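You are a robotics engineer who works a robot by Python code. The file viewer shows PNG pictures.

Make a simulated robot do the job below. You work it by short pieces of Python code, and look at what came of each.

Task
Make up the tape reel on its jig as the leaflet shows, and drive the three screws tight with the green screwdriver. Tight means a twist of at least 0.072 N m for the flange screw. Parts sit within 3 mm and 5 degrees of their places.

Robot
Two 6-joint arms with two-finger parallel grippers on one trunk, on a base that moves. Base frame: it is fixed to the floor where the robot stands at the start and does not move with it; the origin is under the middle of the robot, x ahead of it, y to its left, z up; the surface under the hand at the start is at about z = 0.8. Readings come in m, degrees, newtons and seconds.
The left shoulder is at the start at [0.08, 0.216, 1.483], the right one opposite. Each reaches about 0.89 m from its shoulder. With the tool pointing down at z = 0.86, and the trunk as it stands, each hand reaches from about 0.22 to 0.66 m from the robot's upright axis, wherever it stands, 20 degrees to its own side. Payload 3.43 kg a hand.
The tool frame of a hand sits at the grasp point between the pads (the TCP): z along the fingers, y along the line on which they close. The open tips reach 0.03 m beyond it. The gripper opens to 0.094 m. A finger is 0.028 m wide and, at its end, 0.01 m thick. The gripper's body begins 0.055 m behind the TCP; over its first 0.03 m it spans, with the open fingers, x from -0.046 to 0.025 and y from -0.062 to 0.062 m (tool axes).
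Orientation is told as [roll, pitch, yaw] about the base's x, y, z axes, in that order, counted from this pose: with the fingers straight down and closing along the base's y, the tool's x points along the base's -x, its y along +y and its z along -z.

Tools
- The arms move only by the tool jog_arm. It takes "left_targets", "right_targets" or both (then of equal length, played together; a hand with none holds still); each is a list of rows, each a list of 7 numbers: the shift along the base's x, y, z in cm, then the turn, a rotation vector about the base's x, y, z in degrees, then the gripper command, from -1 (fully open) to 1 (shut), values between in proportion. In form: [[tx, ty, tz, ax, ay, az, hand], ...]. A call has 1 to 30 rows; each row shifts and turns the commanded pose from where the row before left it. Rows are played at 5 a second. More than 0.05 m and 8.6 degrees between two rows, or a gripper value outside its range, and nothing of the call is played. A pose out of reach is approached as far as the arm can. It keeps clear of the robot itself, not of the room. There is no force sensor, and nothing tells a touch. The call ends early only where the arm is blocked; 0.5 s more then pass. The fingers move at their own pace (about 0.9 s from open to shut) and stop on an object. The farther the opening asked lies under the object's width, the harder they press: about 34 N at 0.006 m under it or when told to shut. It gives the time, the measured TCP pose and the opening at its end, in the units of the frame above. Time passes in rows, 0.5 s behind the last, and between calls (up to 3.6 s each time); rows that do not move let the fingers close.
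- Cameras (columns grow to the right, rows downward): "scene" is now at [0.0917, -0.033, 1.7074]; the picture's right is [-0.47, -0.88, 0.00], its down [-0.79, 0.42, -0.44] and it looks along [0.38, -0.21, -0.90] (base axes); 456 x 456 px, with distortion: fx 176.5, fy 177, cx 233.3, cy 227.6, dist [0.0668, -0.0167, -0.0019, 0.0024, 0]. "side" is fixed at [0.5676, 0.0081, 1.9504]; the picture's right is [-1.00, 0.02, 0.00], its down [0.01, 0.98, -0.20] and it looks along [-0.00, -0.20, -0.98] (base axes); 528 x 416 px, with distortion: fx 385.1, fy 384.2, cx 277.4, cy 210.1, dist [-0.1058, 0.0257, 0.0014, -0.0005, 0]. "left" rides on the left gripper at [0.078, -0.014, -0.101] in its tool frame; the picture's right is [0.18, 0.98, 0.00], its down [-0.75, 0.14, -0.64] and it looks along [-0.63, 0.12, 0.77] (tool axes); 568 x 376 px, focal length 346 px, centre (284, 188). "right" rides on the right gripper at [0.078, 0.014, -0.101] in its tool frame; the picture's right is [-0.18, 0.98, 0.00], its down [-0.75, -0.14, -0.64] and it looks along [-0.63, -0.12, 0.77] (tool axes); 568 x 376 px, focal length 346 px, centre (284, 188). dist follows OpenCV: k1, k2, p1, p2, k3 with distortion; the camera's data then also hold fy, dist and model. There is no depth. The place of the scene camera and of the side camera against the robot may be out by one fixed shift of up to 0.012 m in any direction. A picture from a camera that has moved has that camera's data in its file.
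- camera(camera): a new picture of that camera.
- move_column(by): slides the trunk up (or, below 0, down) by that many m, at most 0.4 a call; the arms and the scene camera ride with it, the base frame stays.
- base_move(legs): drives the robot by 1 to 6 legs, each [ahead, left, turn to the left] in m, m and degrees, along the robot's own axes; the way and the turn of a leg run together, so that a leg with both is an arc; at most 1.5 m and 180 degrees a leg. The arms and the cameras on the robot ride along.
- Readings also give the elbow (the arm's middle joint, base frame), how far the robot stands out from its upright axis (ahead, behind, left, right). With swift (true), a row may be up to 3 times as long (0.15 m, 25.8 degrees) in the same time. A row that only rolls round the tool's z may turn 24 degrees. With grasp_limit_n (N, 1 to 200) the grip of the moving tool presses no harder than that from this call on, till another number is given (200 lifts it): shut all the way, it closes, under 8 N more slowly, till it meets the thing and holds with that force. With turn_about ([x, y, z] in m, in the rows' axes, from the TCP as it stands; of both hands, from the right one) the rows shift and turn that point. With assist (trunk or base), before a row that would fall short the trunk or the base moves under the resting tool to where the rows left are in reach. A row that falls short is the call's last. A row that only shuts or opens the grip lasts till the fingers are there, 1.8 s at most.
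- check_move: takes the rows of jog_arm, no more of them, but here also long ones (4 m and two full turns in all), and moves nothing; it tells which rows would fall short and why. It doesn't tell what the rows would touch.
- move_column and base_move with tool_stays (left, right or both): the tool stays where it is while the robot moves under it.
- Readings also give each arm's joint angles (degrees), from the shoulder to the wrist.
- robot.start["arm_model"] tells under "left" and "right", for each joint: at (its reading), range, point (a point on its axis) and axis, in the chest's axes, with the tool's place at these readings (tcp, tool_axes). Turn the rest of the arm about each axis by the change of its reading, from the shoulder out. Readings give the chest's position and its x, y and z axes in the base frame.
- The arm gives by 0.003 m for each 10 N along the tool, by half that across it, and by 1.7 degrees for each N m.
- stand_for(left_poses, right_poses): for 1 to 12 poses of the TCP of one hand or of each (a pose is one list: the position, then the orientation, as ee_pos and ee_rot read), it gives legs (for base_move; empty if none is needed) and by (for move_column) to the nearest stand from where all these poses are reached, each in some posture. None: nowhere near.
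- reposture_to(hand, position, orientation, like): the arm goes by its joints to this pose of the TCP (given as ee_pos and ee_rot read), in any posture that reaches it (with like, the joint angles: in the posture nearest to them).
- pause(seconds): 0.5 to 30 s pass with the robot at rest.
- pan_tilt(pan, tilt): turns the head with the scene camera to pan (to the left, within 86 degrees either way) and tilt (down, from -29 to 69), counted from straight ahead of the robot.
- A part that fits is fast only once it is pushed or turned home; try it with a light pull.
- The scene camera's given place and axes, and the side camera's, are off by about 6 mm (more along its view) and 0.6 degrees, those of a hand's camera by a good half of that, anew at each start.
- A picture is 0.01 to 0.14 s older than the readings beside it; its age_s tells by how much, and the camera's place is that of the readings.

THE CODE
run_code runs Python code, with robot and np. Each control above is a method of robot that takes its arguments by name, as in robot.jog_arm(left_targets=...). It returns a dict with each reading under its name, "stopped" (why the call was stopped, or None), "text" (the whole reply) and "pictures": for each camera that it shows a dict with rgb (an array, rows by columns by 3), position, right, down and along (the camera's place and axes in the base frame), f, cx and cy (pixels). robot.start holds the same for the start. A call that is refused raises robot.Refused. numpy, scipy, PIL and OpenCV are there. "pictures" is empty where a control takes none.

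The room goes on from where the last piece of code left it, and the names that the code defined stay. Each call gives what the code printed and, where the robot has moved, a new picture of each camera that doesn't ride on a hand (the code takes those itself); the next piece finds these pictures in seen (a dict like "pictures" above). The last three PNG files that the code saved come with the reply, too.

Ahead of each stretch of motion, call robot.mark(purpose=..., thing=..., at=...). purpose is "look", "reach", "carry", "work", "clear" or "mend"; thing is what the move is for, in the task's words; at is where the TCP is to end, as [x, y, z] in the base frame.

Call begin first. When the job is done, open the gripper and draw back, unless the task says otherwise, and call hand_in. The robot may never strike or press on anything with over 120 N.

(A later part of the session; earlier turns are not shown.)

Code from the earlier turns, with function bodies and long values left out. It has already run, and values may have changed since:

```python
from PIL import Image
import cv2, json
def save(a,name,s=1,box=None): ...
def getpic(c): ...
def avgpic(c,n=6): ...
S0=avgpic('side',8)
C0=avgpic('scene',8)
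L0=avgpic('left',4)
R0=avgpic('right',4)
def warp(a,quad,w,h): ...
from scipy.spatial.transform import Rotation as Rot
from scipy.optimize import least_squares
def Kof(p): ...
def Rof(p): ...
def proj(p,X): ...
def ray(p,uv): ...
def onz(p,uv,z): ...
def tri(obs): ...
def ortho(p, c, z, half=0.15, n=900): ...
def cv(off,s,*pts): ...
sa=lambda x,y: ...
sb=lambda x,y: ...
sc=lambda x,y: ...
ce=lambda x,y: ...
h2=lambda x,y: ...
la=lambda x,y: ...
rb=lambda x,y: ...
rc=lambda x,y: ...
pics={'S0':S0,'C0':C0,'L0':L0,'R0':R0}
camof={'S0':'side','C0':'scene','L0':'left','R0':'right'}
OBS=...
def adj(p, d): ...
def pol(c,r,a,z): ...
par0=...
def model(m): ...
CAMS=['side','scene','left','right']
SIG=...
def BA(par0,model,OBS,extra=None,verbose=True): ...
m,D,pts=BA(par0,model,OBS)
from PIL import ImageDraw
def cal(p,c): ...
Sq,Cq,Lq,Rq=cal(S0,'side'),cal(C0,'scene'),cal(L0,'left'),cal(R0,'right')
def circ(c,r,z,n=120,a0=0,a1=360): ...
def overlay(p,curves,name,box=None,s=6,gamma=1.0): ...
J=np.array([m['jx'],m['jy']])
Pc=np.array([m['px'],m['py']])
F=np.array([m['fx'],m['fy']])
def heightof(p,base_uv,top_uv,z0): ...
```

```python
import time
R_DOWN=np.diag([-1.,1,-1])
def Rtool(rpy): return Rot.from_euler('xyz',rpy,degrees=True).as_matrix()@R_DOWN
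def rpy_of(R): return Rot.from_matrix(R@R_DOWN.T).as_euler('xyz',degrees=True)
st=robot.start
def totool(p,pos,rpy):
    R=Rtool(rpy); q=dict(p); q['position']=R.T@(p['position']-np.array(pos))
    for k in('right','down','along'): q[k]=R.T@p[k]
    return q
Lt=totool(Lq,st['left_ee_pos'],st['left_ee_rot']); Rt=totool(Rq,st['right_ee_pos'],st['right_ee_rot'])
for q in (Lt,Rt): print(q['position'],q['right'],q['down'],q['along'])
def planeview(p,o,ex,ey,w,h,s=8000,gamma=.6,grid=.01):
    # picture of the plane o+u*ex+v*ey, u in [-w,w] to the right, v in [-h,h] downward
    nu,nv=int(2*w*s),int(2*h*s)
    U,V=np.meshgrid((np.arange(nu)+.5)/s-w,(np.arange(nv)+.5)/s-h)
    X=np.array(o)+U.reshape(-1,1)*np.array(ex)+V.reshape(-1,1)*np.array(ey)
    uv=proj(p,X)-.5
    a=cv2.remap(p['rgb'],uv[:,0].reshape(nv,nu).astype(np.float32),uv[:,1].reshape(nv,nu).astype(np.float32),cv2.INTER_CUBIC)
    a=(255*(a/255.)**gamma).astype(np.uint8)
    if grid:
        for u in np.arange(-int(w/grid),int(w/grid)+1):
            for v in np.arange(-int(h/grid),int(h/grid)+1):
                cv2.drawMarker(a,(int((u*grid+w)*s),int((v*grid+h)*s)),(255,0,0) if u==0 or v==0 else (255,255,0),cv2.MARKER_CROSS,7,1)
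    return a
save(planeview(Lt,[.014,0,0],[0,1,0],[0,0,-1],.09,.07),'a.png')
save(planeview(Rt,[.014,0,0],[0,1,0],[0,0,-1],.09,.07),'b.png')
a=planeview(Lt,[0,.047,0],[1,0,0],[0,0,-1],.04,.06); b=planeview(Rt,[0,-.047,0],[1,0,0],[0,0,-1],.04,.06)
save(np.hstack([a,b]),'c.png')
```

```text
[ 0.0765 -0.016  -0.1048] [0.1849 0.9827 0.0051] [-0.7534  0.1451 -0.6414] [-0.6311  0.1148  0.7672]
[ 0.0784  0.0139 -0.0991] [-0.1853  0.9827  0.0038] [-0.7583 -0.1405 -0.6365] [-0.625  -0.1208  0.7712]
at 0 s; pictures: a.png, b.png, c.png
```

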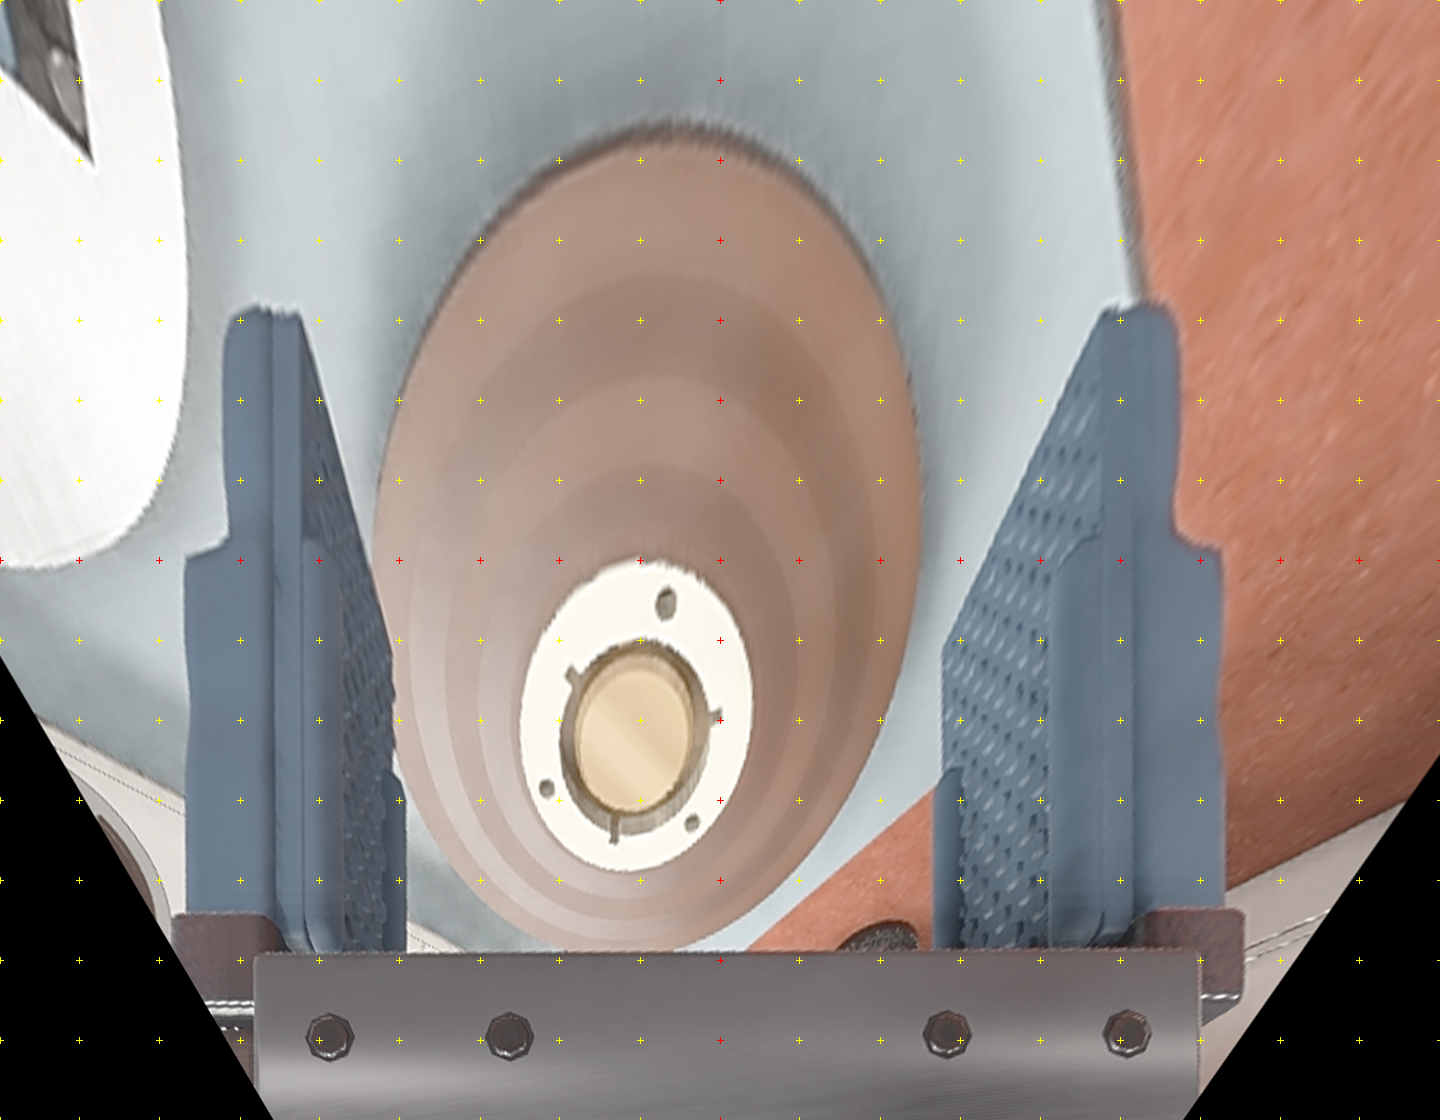

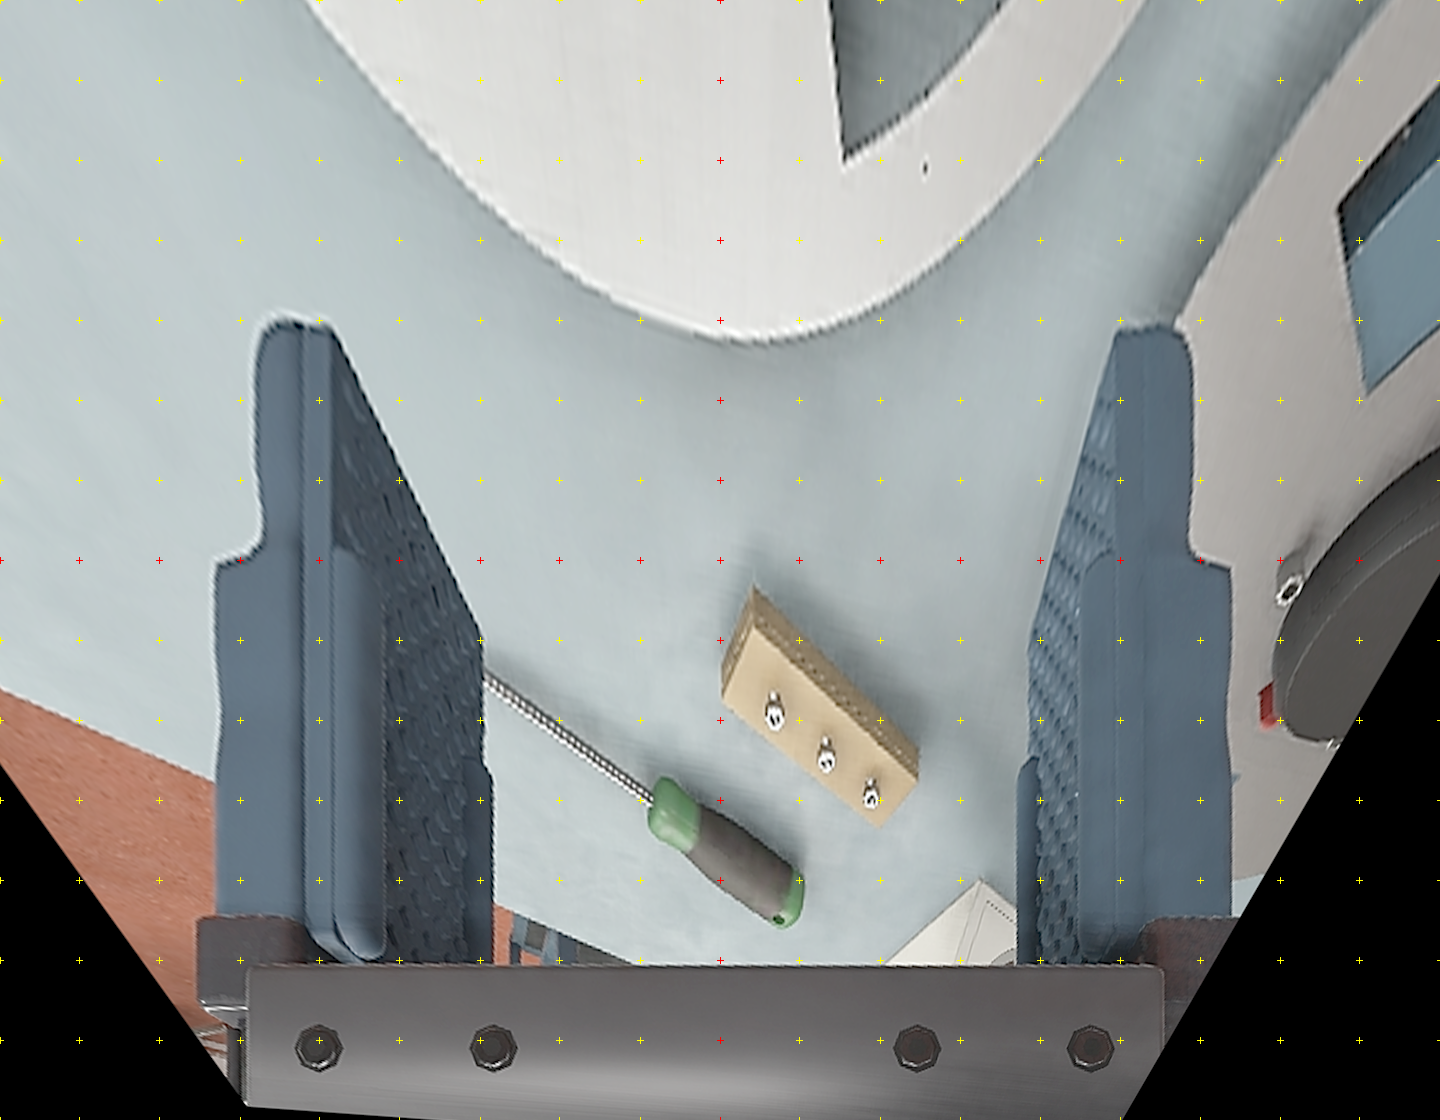

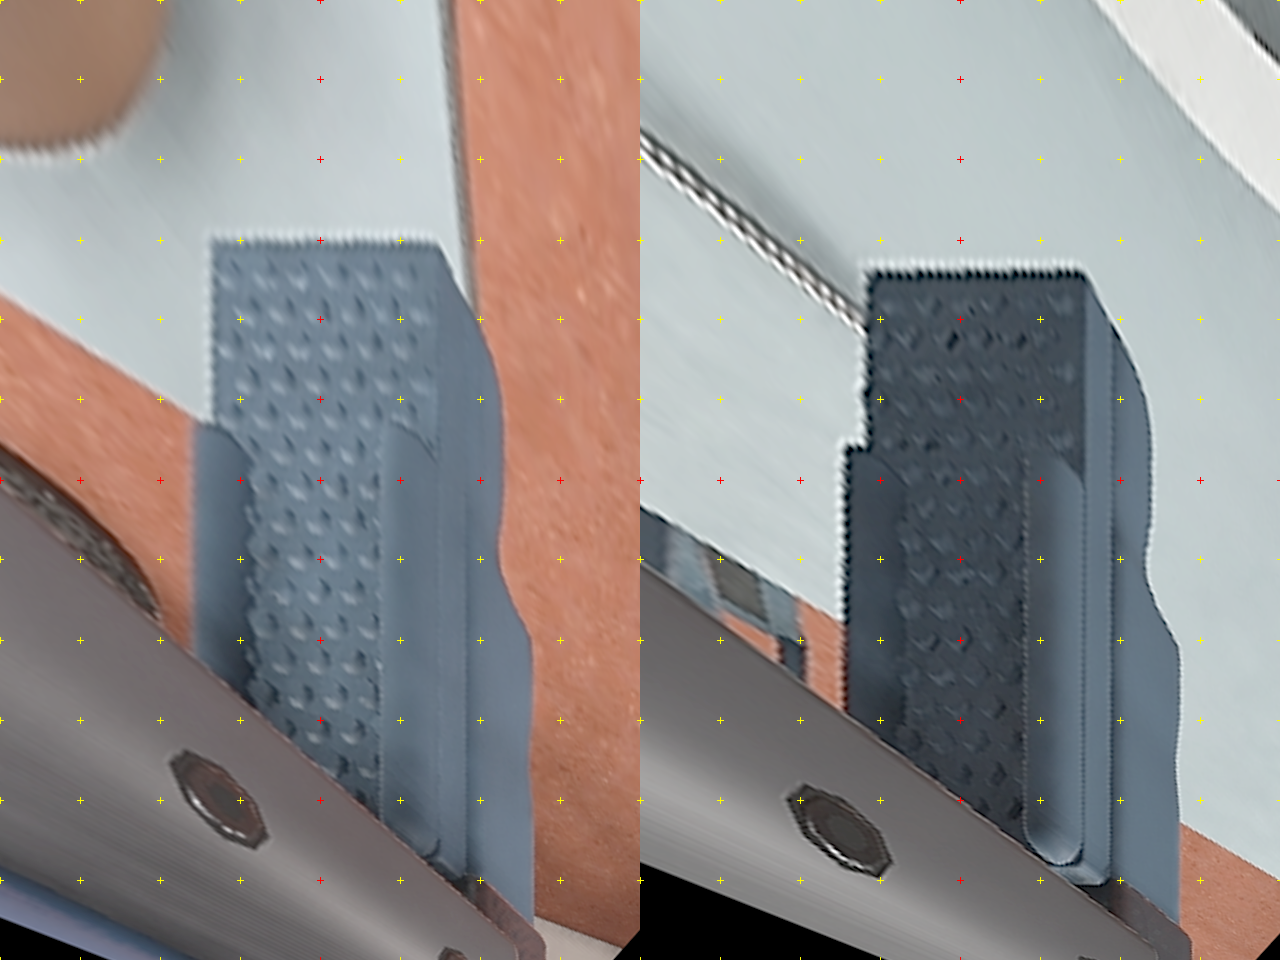

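```python
def tiles(p,cs,name,r=12,s=16,gamma=.7,cols=4,marks=None):
    ims=[]
    for i,c in enumerate(cs):
        x0,y0=int(round(c[0]))-r,int(round(c[1]))-r
        a=(255*(p['rgb']/255.)**gamma).astype(np.uint8)
        im=Image.fromarray(a).crop((x0,y0,x0+2*r,y0+2*r)).resize((2*r*s,2*r*s),Image.BICUBIC)
        d=ImageDraw.Draw(im); u,v=(np.array(c)-[x0,y0])*s
        d.line([u-6,v,u+6,v],fill='red'); d.line([u,v-6,u,v+6],fill='red'); d.text((4,4),f'{i} {np.round(c,1)}',fill='yellow')
        ims.append(np.array(im))
    while len(ims)%cols: ims.append(np.zeros_like(ims[0]))
    a=np.vstack([np.hstack(ims[i:i+cols]) for i in range(0,len(ims),cols)])
    if name: save(a,name)
    return a
Lc=[(167.5,75.5),(169.5,135),(403.5,117.5),(380,171),(69.5,254),(181.5,267),(424.5,294),(513.5,304.5)]
Rc=[(167.5,131.5),(191.5,183),(405.5,92.5),(404,150),(56,338.5),(147.5,330),(399,305.5),(516.5,294)]
tiles(L0,Lc,'a.png',r=16,s=12); tiles(R0,Rc,'b.png',r=16,s=12)
```

```text
at 0 s; pictures: a.png, b.png
```

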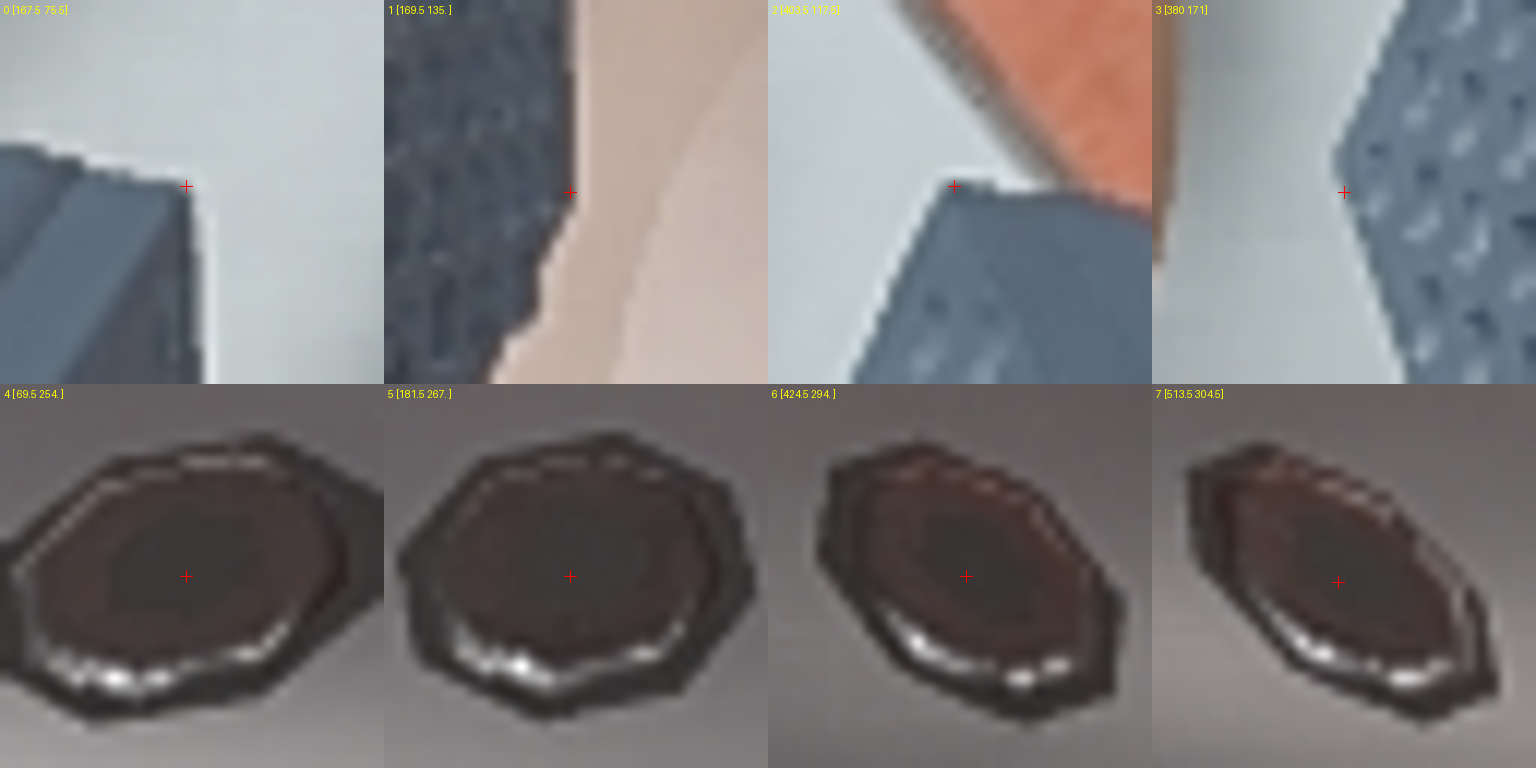

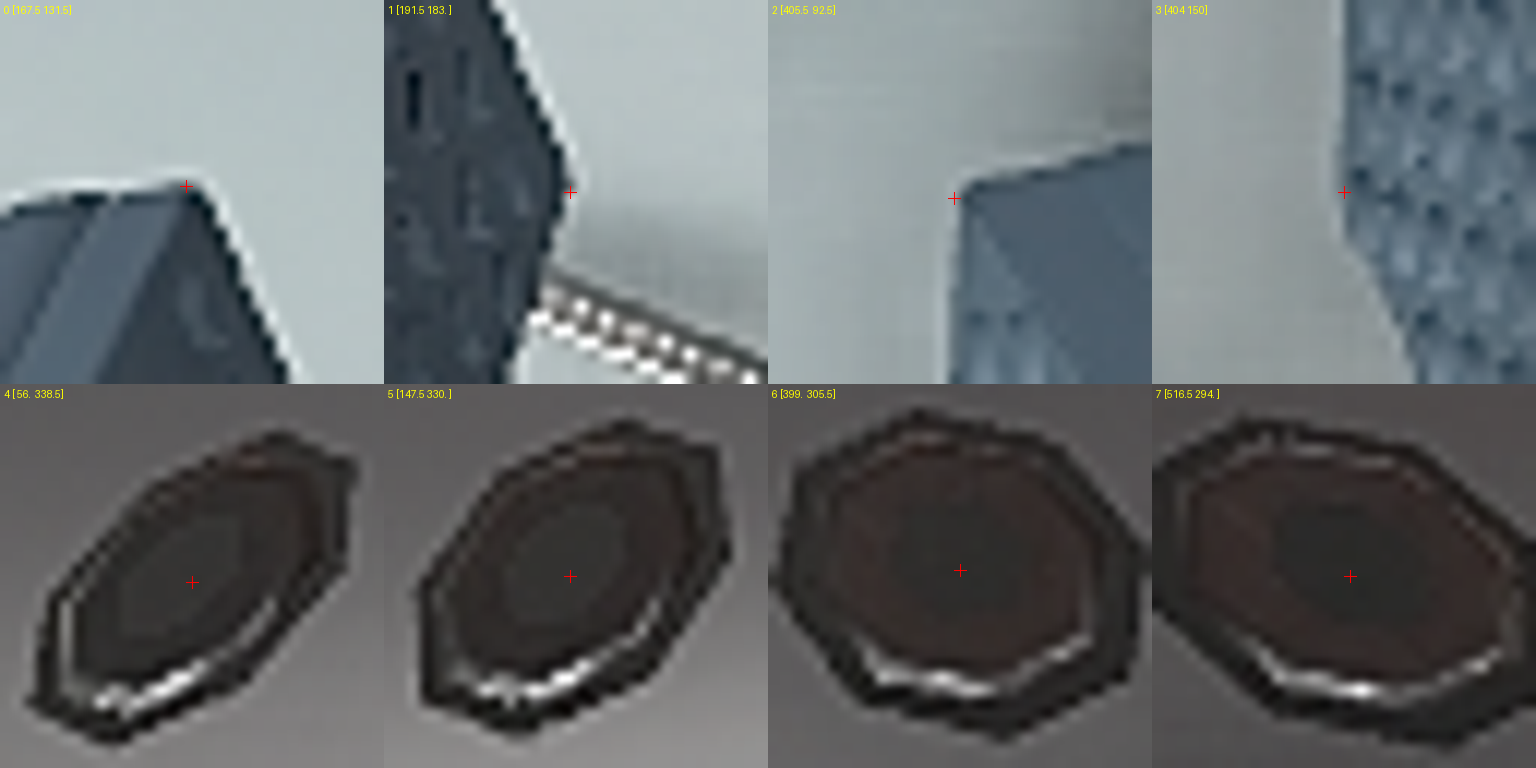

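```python
Lc=np.array([(167.9,75.4),(169.9,135.5),(403.0,117.0),(379.0,168.5),(69.5,253.5),(181.8,266.0),(425.2,293.7),(514.3,303.9)])
Rc=np.array([(168.3,131.2),(191.5,182.3),(406.1,91.6),(404.0,153.7),(55.6,338.2),(147,329),(399,305),(516.5,293.3)])
LN=totool(L0,st['left_ee_pos'],st['left_ee_rot']); RN=totool(R0,st['right_ee_pos'],st['right_ee_rot'])
for q in (LN,RN): print(q['position'],q['right'],q['down'],q['along'])
def gpts(g):
    h,w,zt,xb,zb,y1,y2=g
    return np.array([[w,-h,zt],[-w,-h,zt],[w,h,zt],[-w,h,zt],[xb,-y1,zb],[xb,-y2,zb],[xb,y2,zb],[xb,y1,zb]])
def res(x):
    g=x[12:]; r=[]
    r+=list((proj(adj(LN,x[:6]),gpts(g))-Lc).ravel()/.4); r+=list((proj(adj(RN,x[6:12]),gpts(g))-Rc).ravel()/.4)
    r+=list(x[:6]/[.003,.003,.004,.006,.006,.006])+list(x[6:12]/[.003,.003,.004,.006,.006,.006])
    r+=[(g[1]-.014)/.0003,(g[2]-.03)/.0005]
    return np.array(r)
s=least_squares(res,np.r_[np.zeros(12),.048,.014,.03,.025,-.065,.04,.022],x_scale='jac')
sd=np.sqrt(np.diag(np.linalg.inv(s.jac.T@s.jac)))
print(s.x[12:],sd[12:]); print(s.fun.round(1))
for d,e in ((s.x[:6],sd[:6]),(s.x[6:12],sd[6:12])): print(d[:3]*1000,np.degrees(d[3:]),e[:3]*1000,np.degrees(e[3:]))
G0=s.x[12:].copy()
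print(adj(LN,s.x[:6])['position'],adj(RN,s.x[6:12])['position'])
```

```text
[ 0.0782 -0.0164 -0.1022] [0.1827 0.9832 0.0013] [-0.7549  0.1411 -0.6404] [-0.6298  0.116   0.768 ]
[ 0.0761  0.0146 -0.1002] [-0.1858  0.9827  0.0008] [-0.7548 -0.1422 -0.6404] [-0.6292 -0.1197  0.768 ]
[ 0.0489  0.0141  0.03    0.0251 -0.0661  0.0401  0.022 ] [0.0007 0.0002 0.0005 0.0008 0.0015 0.0007 0.0004]
[ 0.2 -0.8 -0.4  1.5  0.1 -1.1  0.5  0.8 -0.4 -0.5  0.6  0.3  0.2  0.2 -0.6 -0.1  0.3  0.5  0.4  1.7  0.4  1.4 -1.  -3.9 -0.7 -0.9  0.3  0.1  0.7
 -0.3 -0.4  1.   0.7  0.9  0.5 -0.9  0.1 -0.3 -0.8 -1.   0.1  1.   0.5 -1.   0.5 -0.1]
[2.0225 2.595  1.9161] [-0.319   0.0295 -0.0952] [0.3167 0.7379 2.1261] [0.2196 0.1149 0.0601]
[-2.3994 -3.1042  0.5776] [ 0.3574  0.1722 -0.3464] [0.2907 0.7051 2.1021] [0.2209 0.1068 0.0627]
[ 0.0754 -0.0138 -0.1024] [ 0.0785  0.0126 -0.0978]
at 0 s; pictures: none, as the robot has not moved
```

```python
AM=st['arm_model']
IDX=[0,1,3,4,5,6]
def fk_chest(side,q,links=False):
    a=AM[side]; R=np.eye(3); t=np.zeros(3); ps=[]
    for i in range(7):
        if i==2: continue
        ax=np.array(a['axis'][i]); ax=ax/np.linalg.norm(ax); p=np.array(a['point'][i])
        ps.append(R@p+t)
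        Ri=Rot.from_rotvec(ax*np.radians(q[i]-a['at'][i])).as_matrix()
        t=t+R@(p-Ri@p); R=R@Ri
    pos=R@np.array(a['tcp'])+t; Rt_=R@np.array(a['tool_axes']).T
    return (pos,Rt_,ps) if links else (pos,Rt_)
def Rz(a): return Rot.from_euler('z',a,degrees=True).as_matrix()
def ik(side,pos,R,stand,q0=None):
    x,y,th,zc=stand; pc=Rz(-th)@(np.array(pos)-[x,y,zc]); Rc_=Rz(-th)@R
    q0=np.array(AM[side]['at'] if q0 is None else q0,float)
    def f(v):
        q=np.zeros(7); q[IDX]=v; p,Rr=fk_chest(side,q)
        return np.r_[(p-pc)*100,Rot.from_matrix(Rr@Rc_.T).as_rotvec()*20]
    s=least_squares(f,q0[IDX],method='lm'); q=np.zeros(7); q[IDX]=s.x
    rg=np.array(AM[side]['range']); mg=np.minimum(q-rg[:,0],rg[:,1]-q)[IDX]
    return q,np.linalg.norm(s.fun),mg.min()
# quick planar model for a tool pointing down
L1,L2=.3643,.3197
def planar(side,pos,stand):
    x,y,th,zc=stand; pc=Rz(-th)@(np.array(pos)+[0,0,.205]-[x,y,zc])-[.08,.216 if side=='left' else -.216,0]
    h=np.hypot(pc[0],pc[1]); d=np.hypot(h,pc[2])
    if d>L1+L2: return d,None,None
    el=np.degrees(np.arctan2(pc[2],h)+np.arccos((L2**2+d*d-L1**2)/(2*L2*d)))
    return d,-(el-16.99+113.63),np.degrees(np.arctan2(pc[1],pc[0]))
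print(planar('left',st['left_ee_pos'],(0,0,0,1.483)),planar('right',st['right_ee_pos'],(0,0,0,1.483)))
def phaseA(ax):
    o=[]
    for c,a,zs in ((Pc,ax,(.856,.885)),(J,ax-25,(.885,.858))):
        for z in zs: o+=[('left',pol(c,.1304,a,z)),('right',pol(c,.1304,a+180,z))]
    return o
def phaseB():
    o=[]
    for c,da,zs in ((F,0,(.853,.885)),(J,39.9,(.885,.866))):
        for z in zs: o+=[('left',pol(c,.123,64+da,z)),('right',pol(c,.123,-97+da,z))]
    return o
def score(ph,x,y,th):
    best=(-9,None)
    for zc in np.arange(1.2,1.51,.01):
        r=[planar(s_,p,(x,y,th,zc)) for s_,p in ph]
        if any(v[1] is None for v in r): continue
        sc_=min(min((.684-v[0])/.004,(v[1]+115)/1.) for v in r)
        if sc_>best[0]: best=(round(sc_,1),round(zc,2))
    return best
for x,y,th in [(0,0,0),(.05,0,0),(.05,.05,-5),(.1,.05,-10),(.1,.1,-15),(.1,.05,-20),(.1,.05,-30),(.1,0,-20),(.1,0,-30),(.15,.05,-25),(.15,.1,-30),(0,0,-20),(.17,.18,-36),(0,-.06,-36)]:
    print((x,y,th),'edge',round(.394-(x*.808-y*.589),3),'A',max((score(phaseA(ax),x,y,th),ax) for ax in (60,70,80,90,100)),'B',score(phaseB(),x,y,th))
save(C0['rgb'],'a.png',6,(110,160,350,330))
```

```text
(np.float64(0.5407056685480558), np.float64(-113.33712574426563), np.float64(-27.125586258945553)) (np.float64(0.479871951670443), np.float64(-114.78719903497506), np.float64(-41.631220185794795))
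(0, 0, 0) edge 0.394 A ((np.float64(0.2), np.float64(1.34)), 90) B (-9, None)
(0.05, 0, 0) edge 0.354 A ((np.float64(5.9), np.float64(1.39)), 90) B (-9, None)
(0.05, 0.05, -5) edge 0.383 A ((np.float64(5.0), np.float64(1.37)), 90) B (-9, None)
(0.1, 0.05, -10) edge 0.343 A ((np.float64(10.5), np.float64(1.41)), 80) B (-9, None)
(0.1, 0.1, -15) edge 0.372 A ((np.float64(8.2), np.float64(1.39)), 80) B (-9, None)
(0.1, 0.05, -20) edge 0.343 A ((np.float64(9.3), np.float64(1.41)), 60) B (np.float64(-0.4), np.float64(1.33))
(0.1, 0.05, -30) edge 0.343 A ((np.float64(6.0), np.float64(1.39)), 60) B (np.float64(3.2), np.float64(1.37))
(0.1, 0, -20) edge 0.313 A ((np.float64(10.0), np.float64(1.41)), 60) B (np.float64(5.4), np.float64(1.38))
(0.1, 0, -30) edge 0.313 A ((np.float64(5.5), np.float64(1.38)), 60) B (np.float64(8.8), np.float64(1.41))
(0.15, 0.05, -25) edge 0.302 A ((np.float64(14.0), np.float64(1.43)), 60) B (np.float64(2.3), np.float64(1.36))
(0.15, 0.1, -30) edge 0.332 A ((np.float64(12.5), np.float64(1.42)), 60) B (np.float64(-6.5), np.float64(1.3))
(0, 0, -20) edge 0.394 A ((np.float64(-6.1), np.float64(1.3)), 60) B (np.float64(3.1), np.float64(1.34))
(0.17, 0.18, -36) edge 0.363 A ((np.float64(10.2), np.float64(1.4)), 60) B (-9, None)
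(0, -0.06, -36) edge 0.359 A ((-9, None), 100) B (-9, None)
at 0 s; pictures: a.png
```

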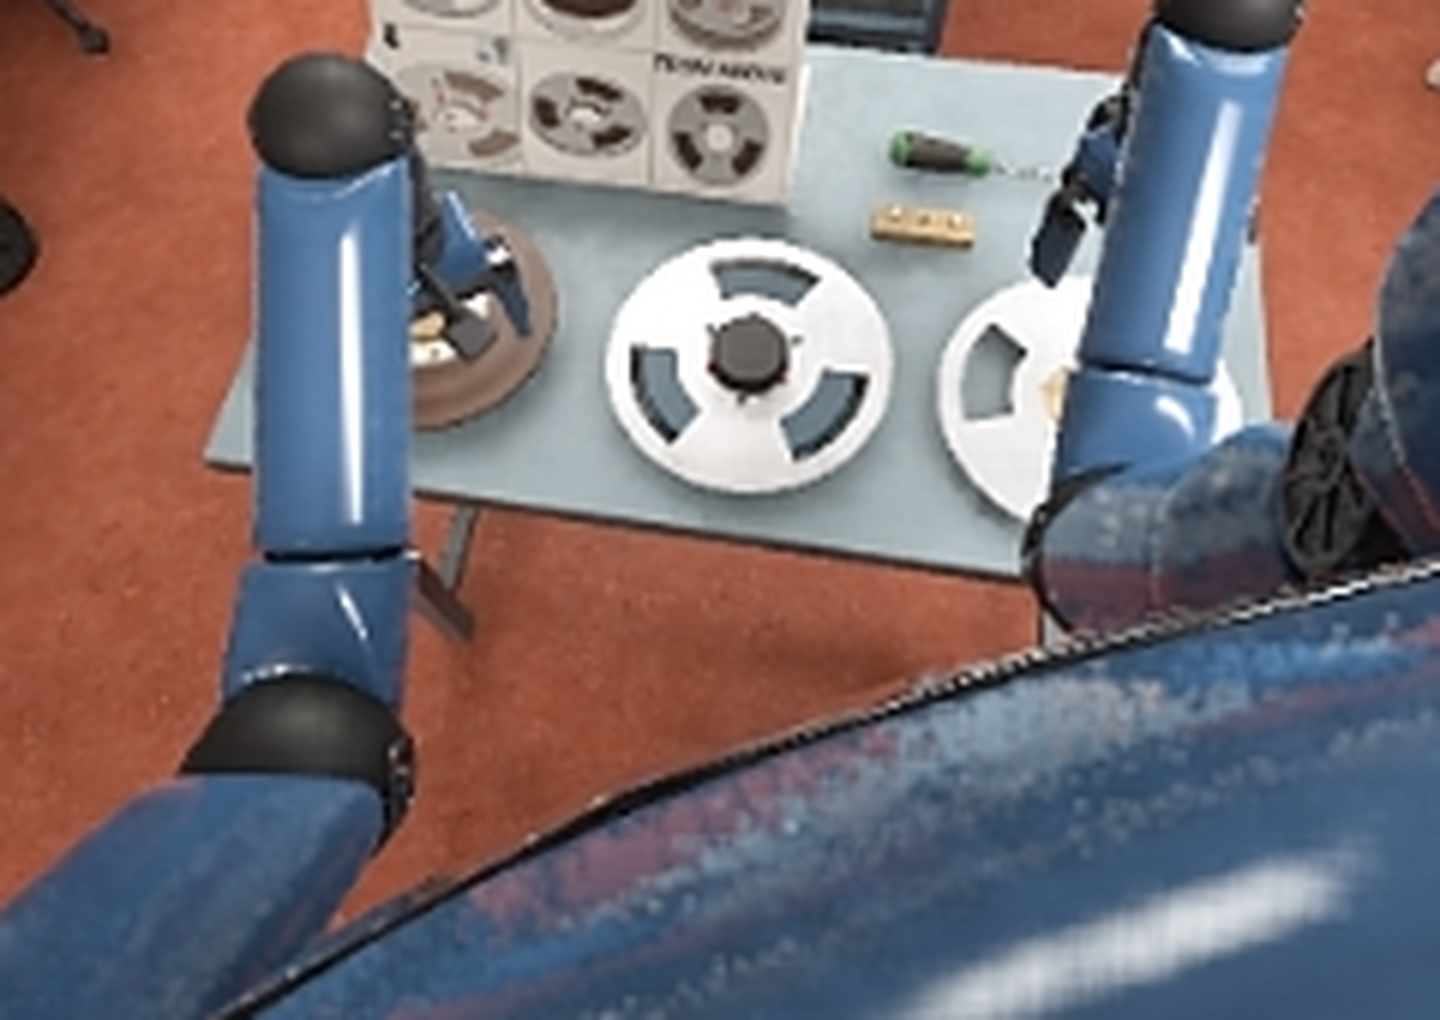

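```python
c6=lambda x,y: np.array([110+x/6,160+y/6])
nrm=np.array([np.cos(np.radians(-36.3)),np.sin(np.radians(-36.3))]); tan=np.array([-nrm[1],nrm[0]])
def uvt(X): return np.array([X[:2]@nrm,X[:2]@tan])
for nm,p,z in (('footL',c6(468,640),0.0),('legLbase',c6(445,590),.04),('legR',c6(1047,640),.1),('edge1',c6(205,460),.804),('edge2',c6(1020,572),.804)):
    X=onz(Cq,p,z)[0]; print(nm,X,uvt(X))
print('stand',uvt(np.array([.1,0])),'J',uvt(J),'P',uvt(Pc),'F',uvt(F))
for nm,p,z in (('wheelL',(70+1150/4,60+1160/4),.1),('wheelR',(70+1135/4,60+690/4),.1),('front',(70+1135/4,60+860/4),.25),('thing',(70+1070/4,60+830/4),.03)):
    X=onz(Sq,p,z)[0]; print(nm,X,np.hypot(*X[:2]))
save(S0['rgb'],'a.png',6,(300,190,528,380))
save(ortho(Cq,(.4,-.2),0.0,.9,1200),'b.png')
```

```text
footL [0.6655 0.1783 0.    ] [0.4308 0.5376]
legLbase [0.7443 0.1763 0.04  ] [0.4955 0.5827]
legR [ 0.2234 -0.6019  0.1   ] [ 0.5364 -0.3528]
edge1 [0.6633 0.2276 0.804 ] [0.3998 0.5761]
edge2 [ 0.228  -0.3637  0.804 ] [ 0.3991 -0.1581]
stand [0.0806 0.0592] J [0.5611 0.1004] P [0.5631 0.4085] F [ 0.5597 -0.207 ]
wheelL [0.2054 0.2986 0.1   ] 0.36245469005334335
wheelR [ 0.1979 -0.2514  0.1   ] 0.31994924435454497
front [ 0.2371 -0.0426  0.25  ] 0.24088923084835118
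thing [ 0.2736 -0.0876  0.03  ] 0.28728098900898397
at 0 s; pictures: a.png, b.png
```

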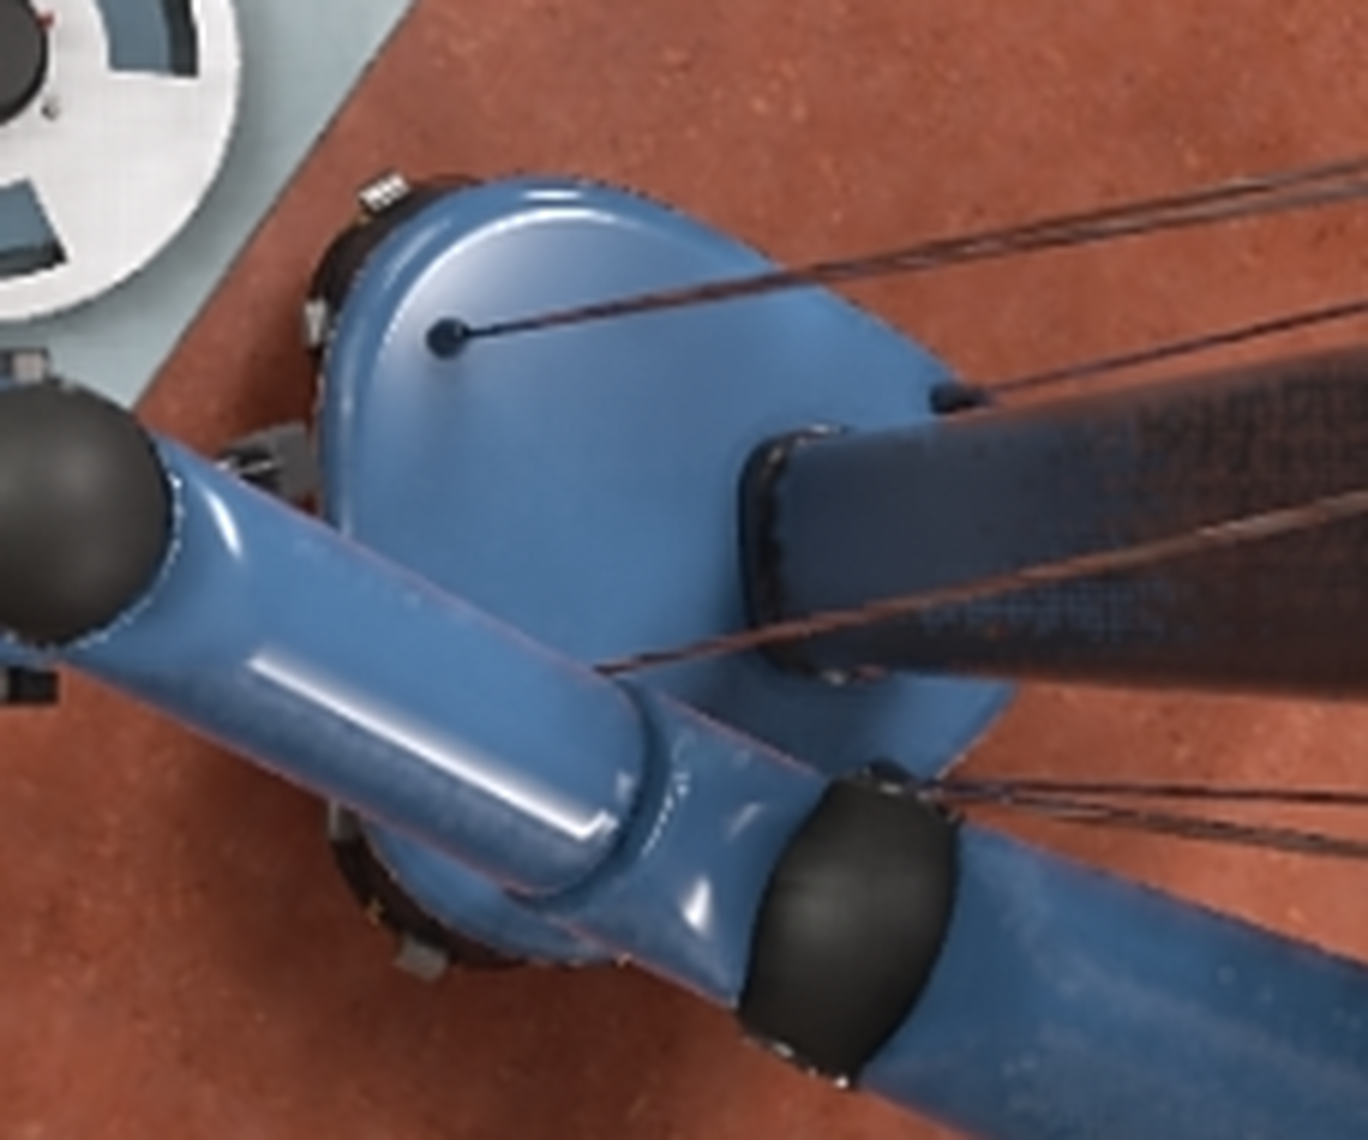

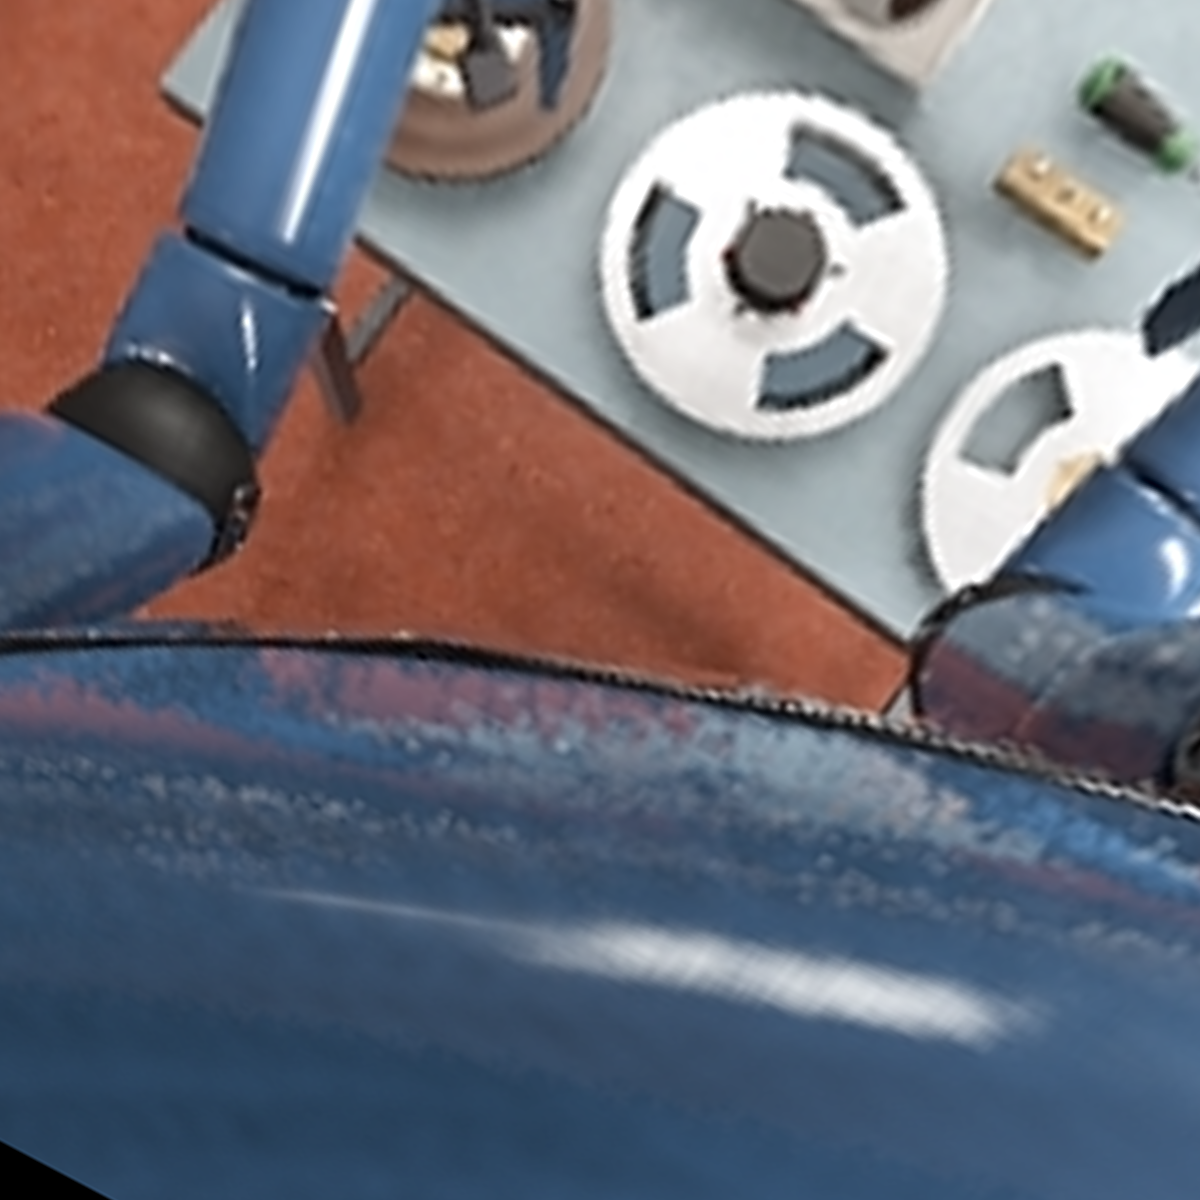

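```python
LAST={'r':st}
def brief(r):
    print('t',r.get('time'),'stopped',r.get('stopped'))
    for s_ in('left','right'):
        c=''
        if s_ in CMD: c=' read-cmd mm %s deg %s'%(np.round((np.array(r[s_+'_ee_pos'])-CMD[s_][0])*1000,1),np.round(np.degrees(Rot.from_matrix(Rtool(r[s_+'_ee_rot'])@CMD[s_][1].T).as_rotvec()),2))
        print(' ',s_,r[s_+'_ee_pos'],r[s_+'_ee_rot'],'open',r[s_+'_opening'],r[s_+'_joint angles'],c)
    print('  base',r['robot x, y, heading'],'chest',r['chest position'])
CMD={}
GRIP={'left':-1.,'right':-1.}
robot.mark(purpose='reach',thing='tape pancake',at=[0.757,0.111,0.96])
r=robot.base_move(legs=[[0.098,0.021,-24]])
LAST['r']=r; brief(r); print(r['text'])
```

```text
t 1.9 stopped None
  left [0.5683, -0.2228, 1.0592] [0.0, 0.0, -24.3] open 0.0942 [-27.1, 25.1, 0.0, 88.4, 0.0, -113.6, 27.1] 
  right [0.2496, -0.6026, 1.0287] [-0.1, -0.1, -24.4] open 0.094 [41.6, 11.3, 0.0, 103.5, 0.0, -114.8, -41.6] 
  base [0.1008, 0.003, -24.4] chest [0.0989, 0.0007, 1.4828]
time: 1.9
left_ee_pos: [0.5683, -0.2228, 1.0592]
left_ee_rot: [0.0, 0.0, -24.3]
left_opening: 0.0942
left_joint angles: [-27.1, 25.1, 0.0, 88.4, 0.0, -113.6, 27.1]
left_elbow: [0.3801, 0.0156, 1.1706]
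right_ee_pos: [0.2496, -0.6026, 1.0287]
right_ee_rot: [-0.1, -0.1, -24.4]
right_opening: 0.094
right_joint angles: [41.6, 11.3, 0.0, 103.5, 0.0, -114.8, -41.6]
right_elbow: [0.1266, -0.3279, 1.1366]
trunk travel left (down, up): [-0.814, 0.026]
robot x, y, heading: [0.1008, 0.003, -24.4]
stands out: [0.57, 0.41, 0.352, 0.55]
chest position: [0.0989, 0.0007, 1.4828]
chest axes: [[0.9105, -0.4135, 0.0017], [0.4135, 0.9105, -0.0002], [-0.0015, 0.0008, 1.0]]
head pan, tilt: [-28.1, 64.1]
at 2 s; pictures: scene, side
```

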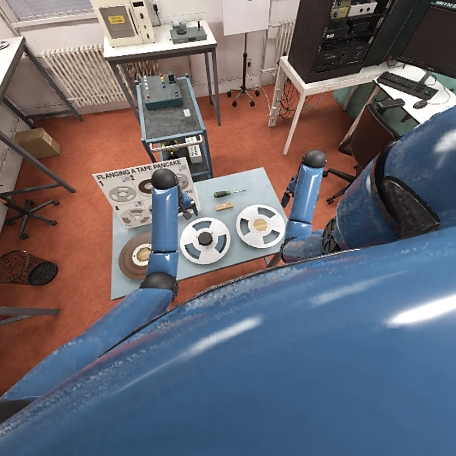

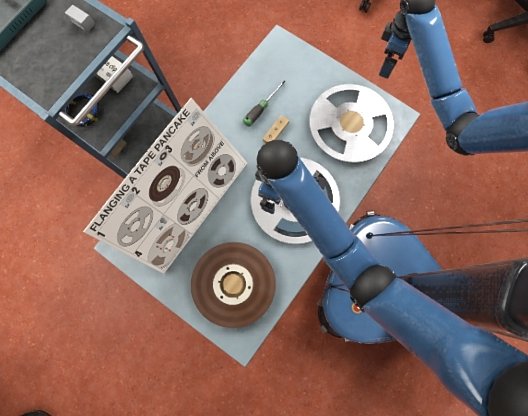

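```python
def snap(name,c,n=3):
    p=avgpic(c,n); r=LAST['r']
    if c in('left','right'): p['ee']=(np.array(r[c+'_ee_pos']),np.array(r[c+'_ee_rot'])); p['open']=r[c+'_opening']
    ALL[name]=p; camof[name]=c
    return p
ALL={'S0':S0,'C0':C0,'L0':L0,'R0':R0}
for c,p in(('left',L0),('right',R0)): p['ee']=(np.array(st[c+'_ee_pos']),np.array(st[c+'_ee_rot']))
L1_=snap('L1','left'); R1_=snap('R1','right'); S1=snap('S1','side',6)
for p in (L1_,R1_):
    q=totool(p,*p['ee']); print(q['position'],q['right'],q['down'],q['along'])
save(L1_['rgb'],'a.png',2.5); save(R1_['rgb'],'b.png',2.5)
```

```text
[ 0.0787 -0.0143 -0.1011] [0.1806 0.9836 0.0007] [-0.7518  0.1385 -0.6446] [-0.6342  0.1159  0.7645]
[ 0.0775  0.0132 -0.1015] [-0.1837  0.983  -0.0017] [-0.7533 -0.1419 -0.6421] [-0.6315 -0.1168  0.7666]
at 2 s; pictures: a.png, b.png
```

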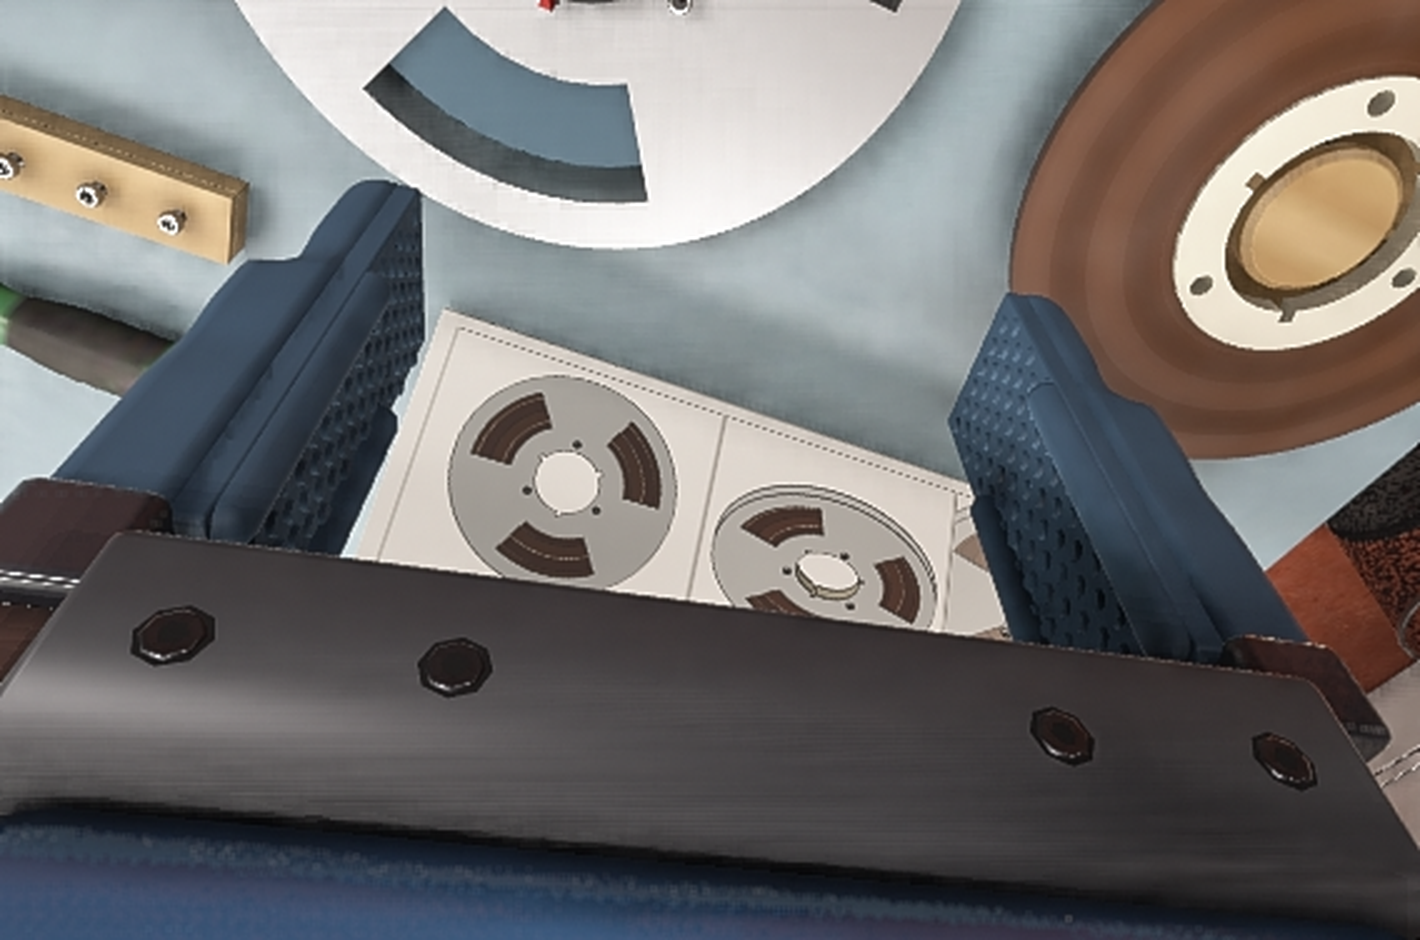

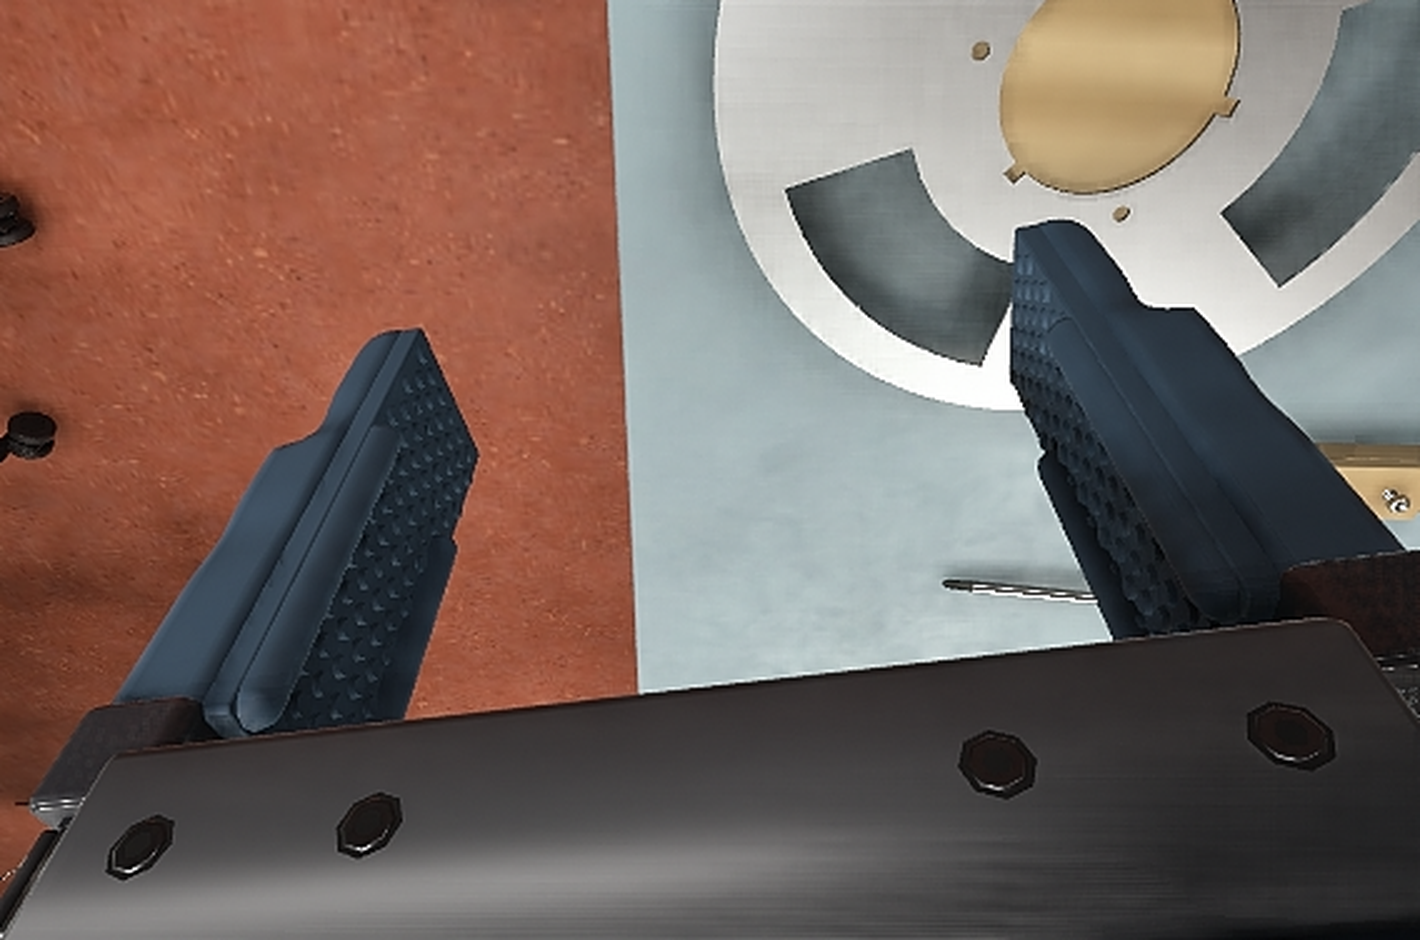

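```python
save(L1_['rgb'],'a.png',14,(0,35,105,110))
a=np.array(Image.fromarray(R1_['rgb']).crop((370,220,445,250)).resize((1500,600),Image.BICUBIC))
b=np.array(Image.fromarray(R1_['rgb']).crop((518,175,568,215)).resize((1500,1200),Image.BICUBIC))
save(np.vstack([a,b]),'b.png',.8)
save(L1_['rgb'][::-1,::-1].copy(),'c.png',6,(160,110,430,260))
```

```text
at 2 s; pictures: a.png, b.png, c.png
```

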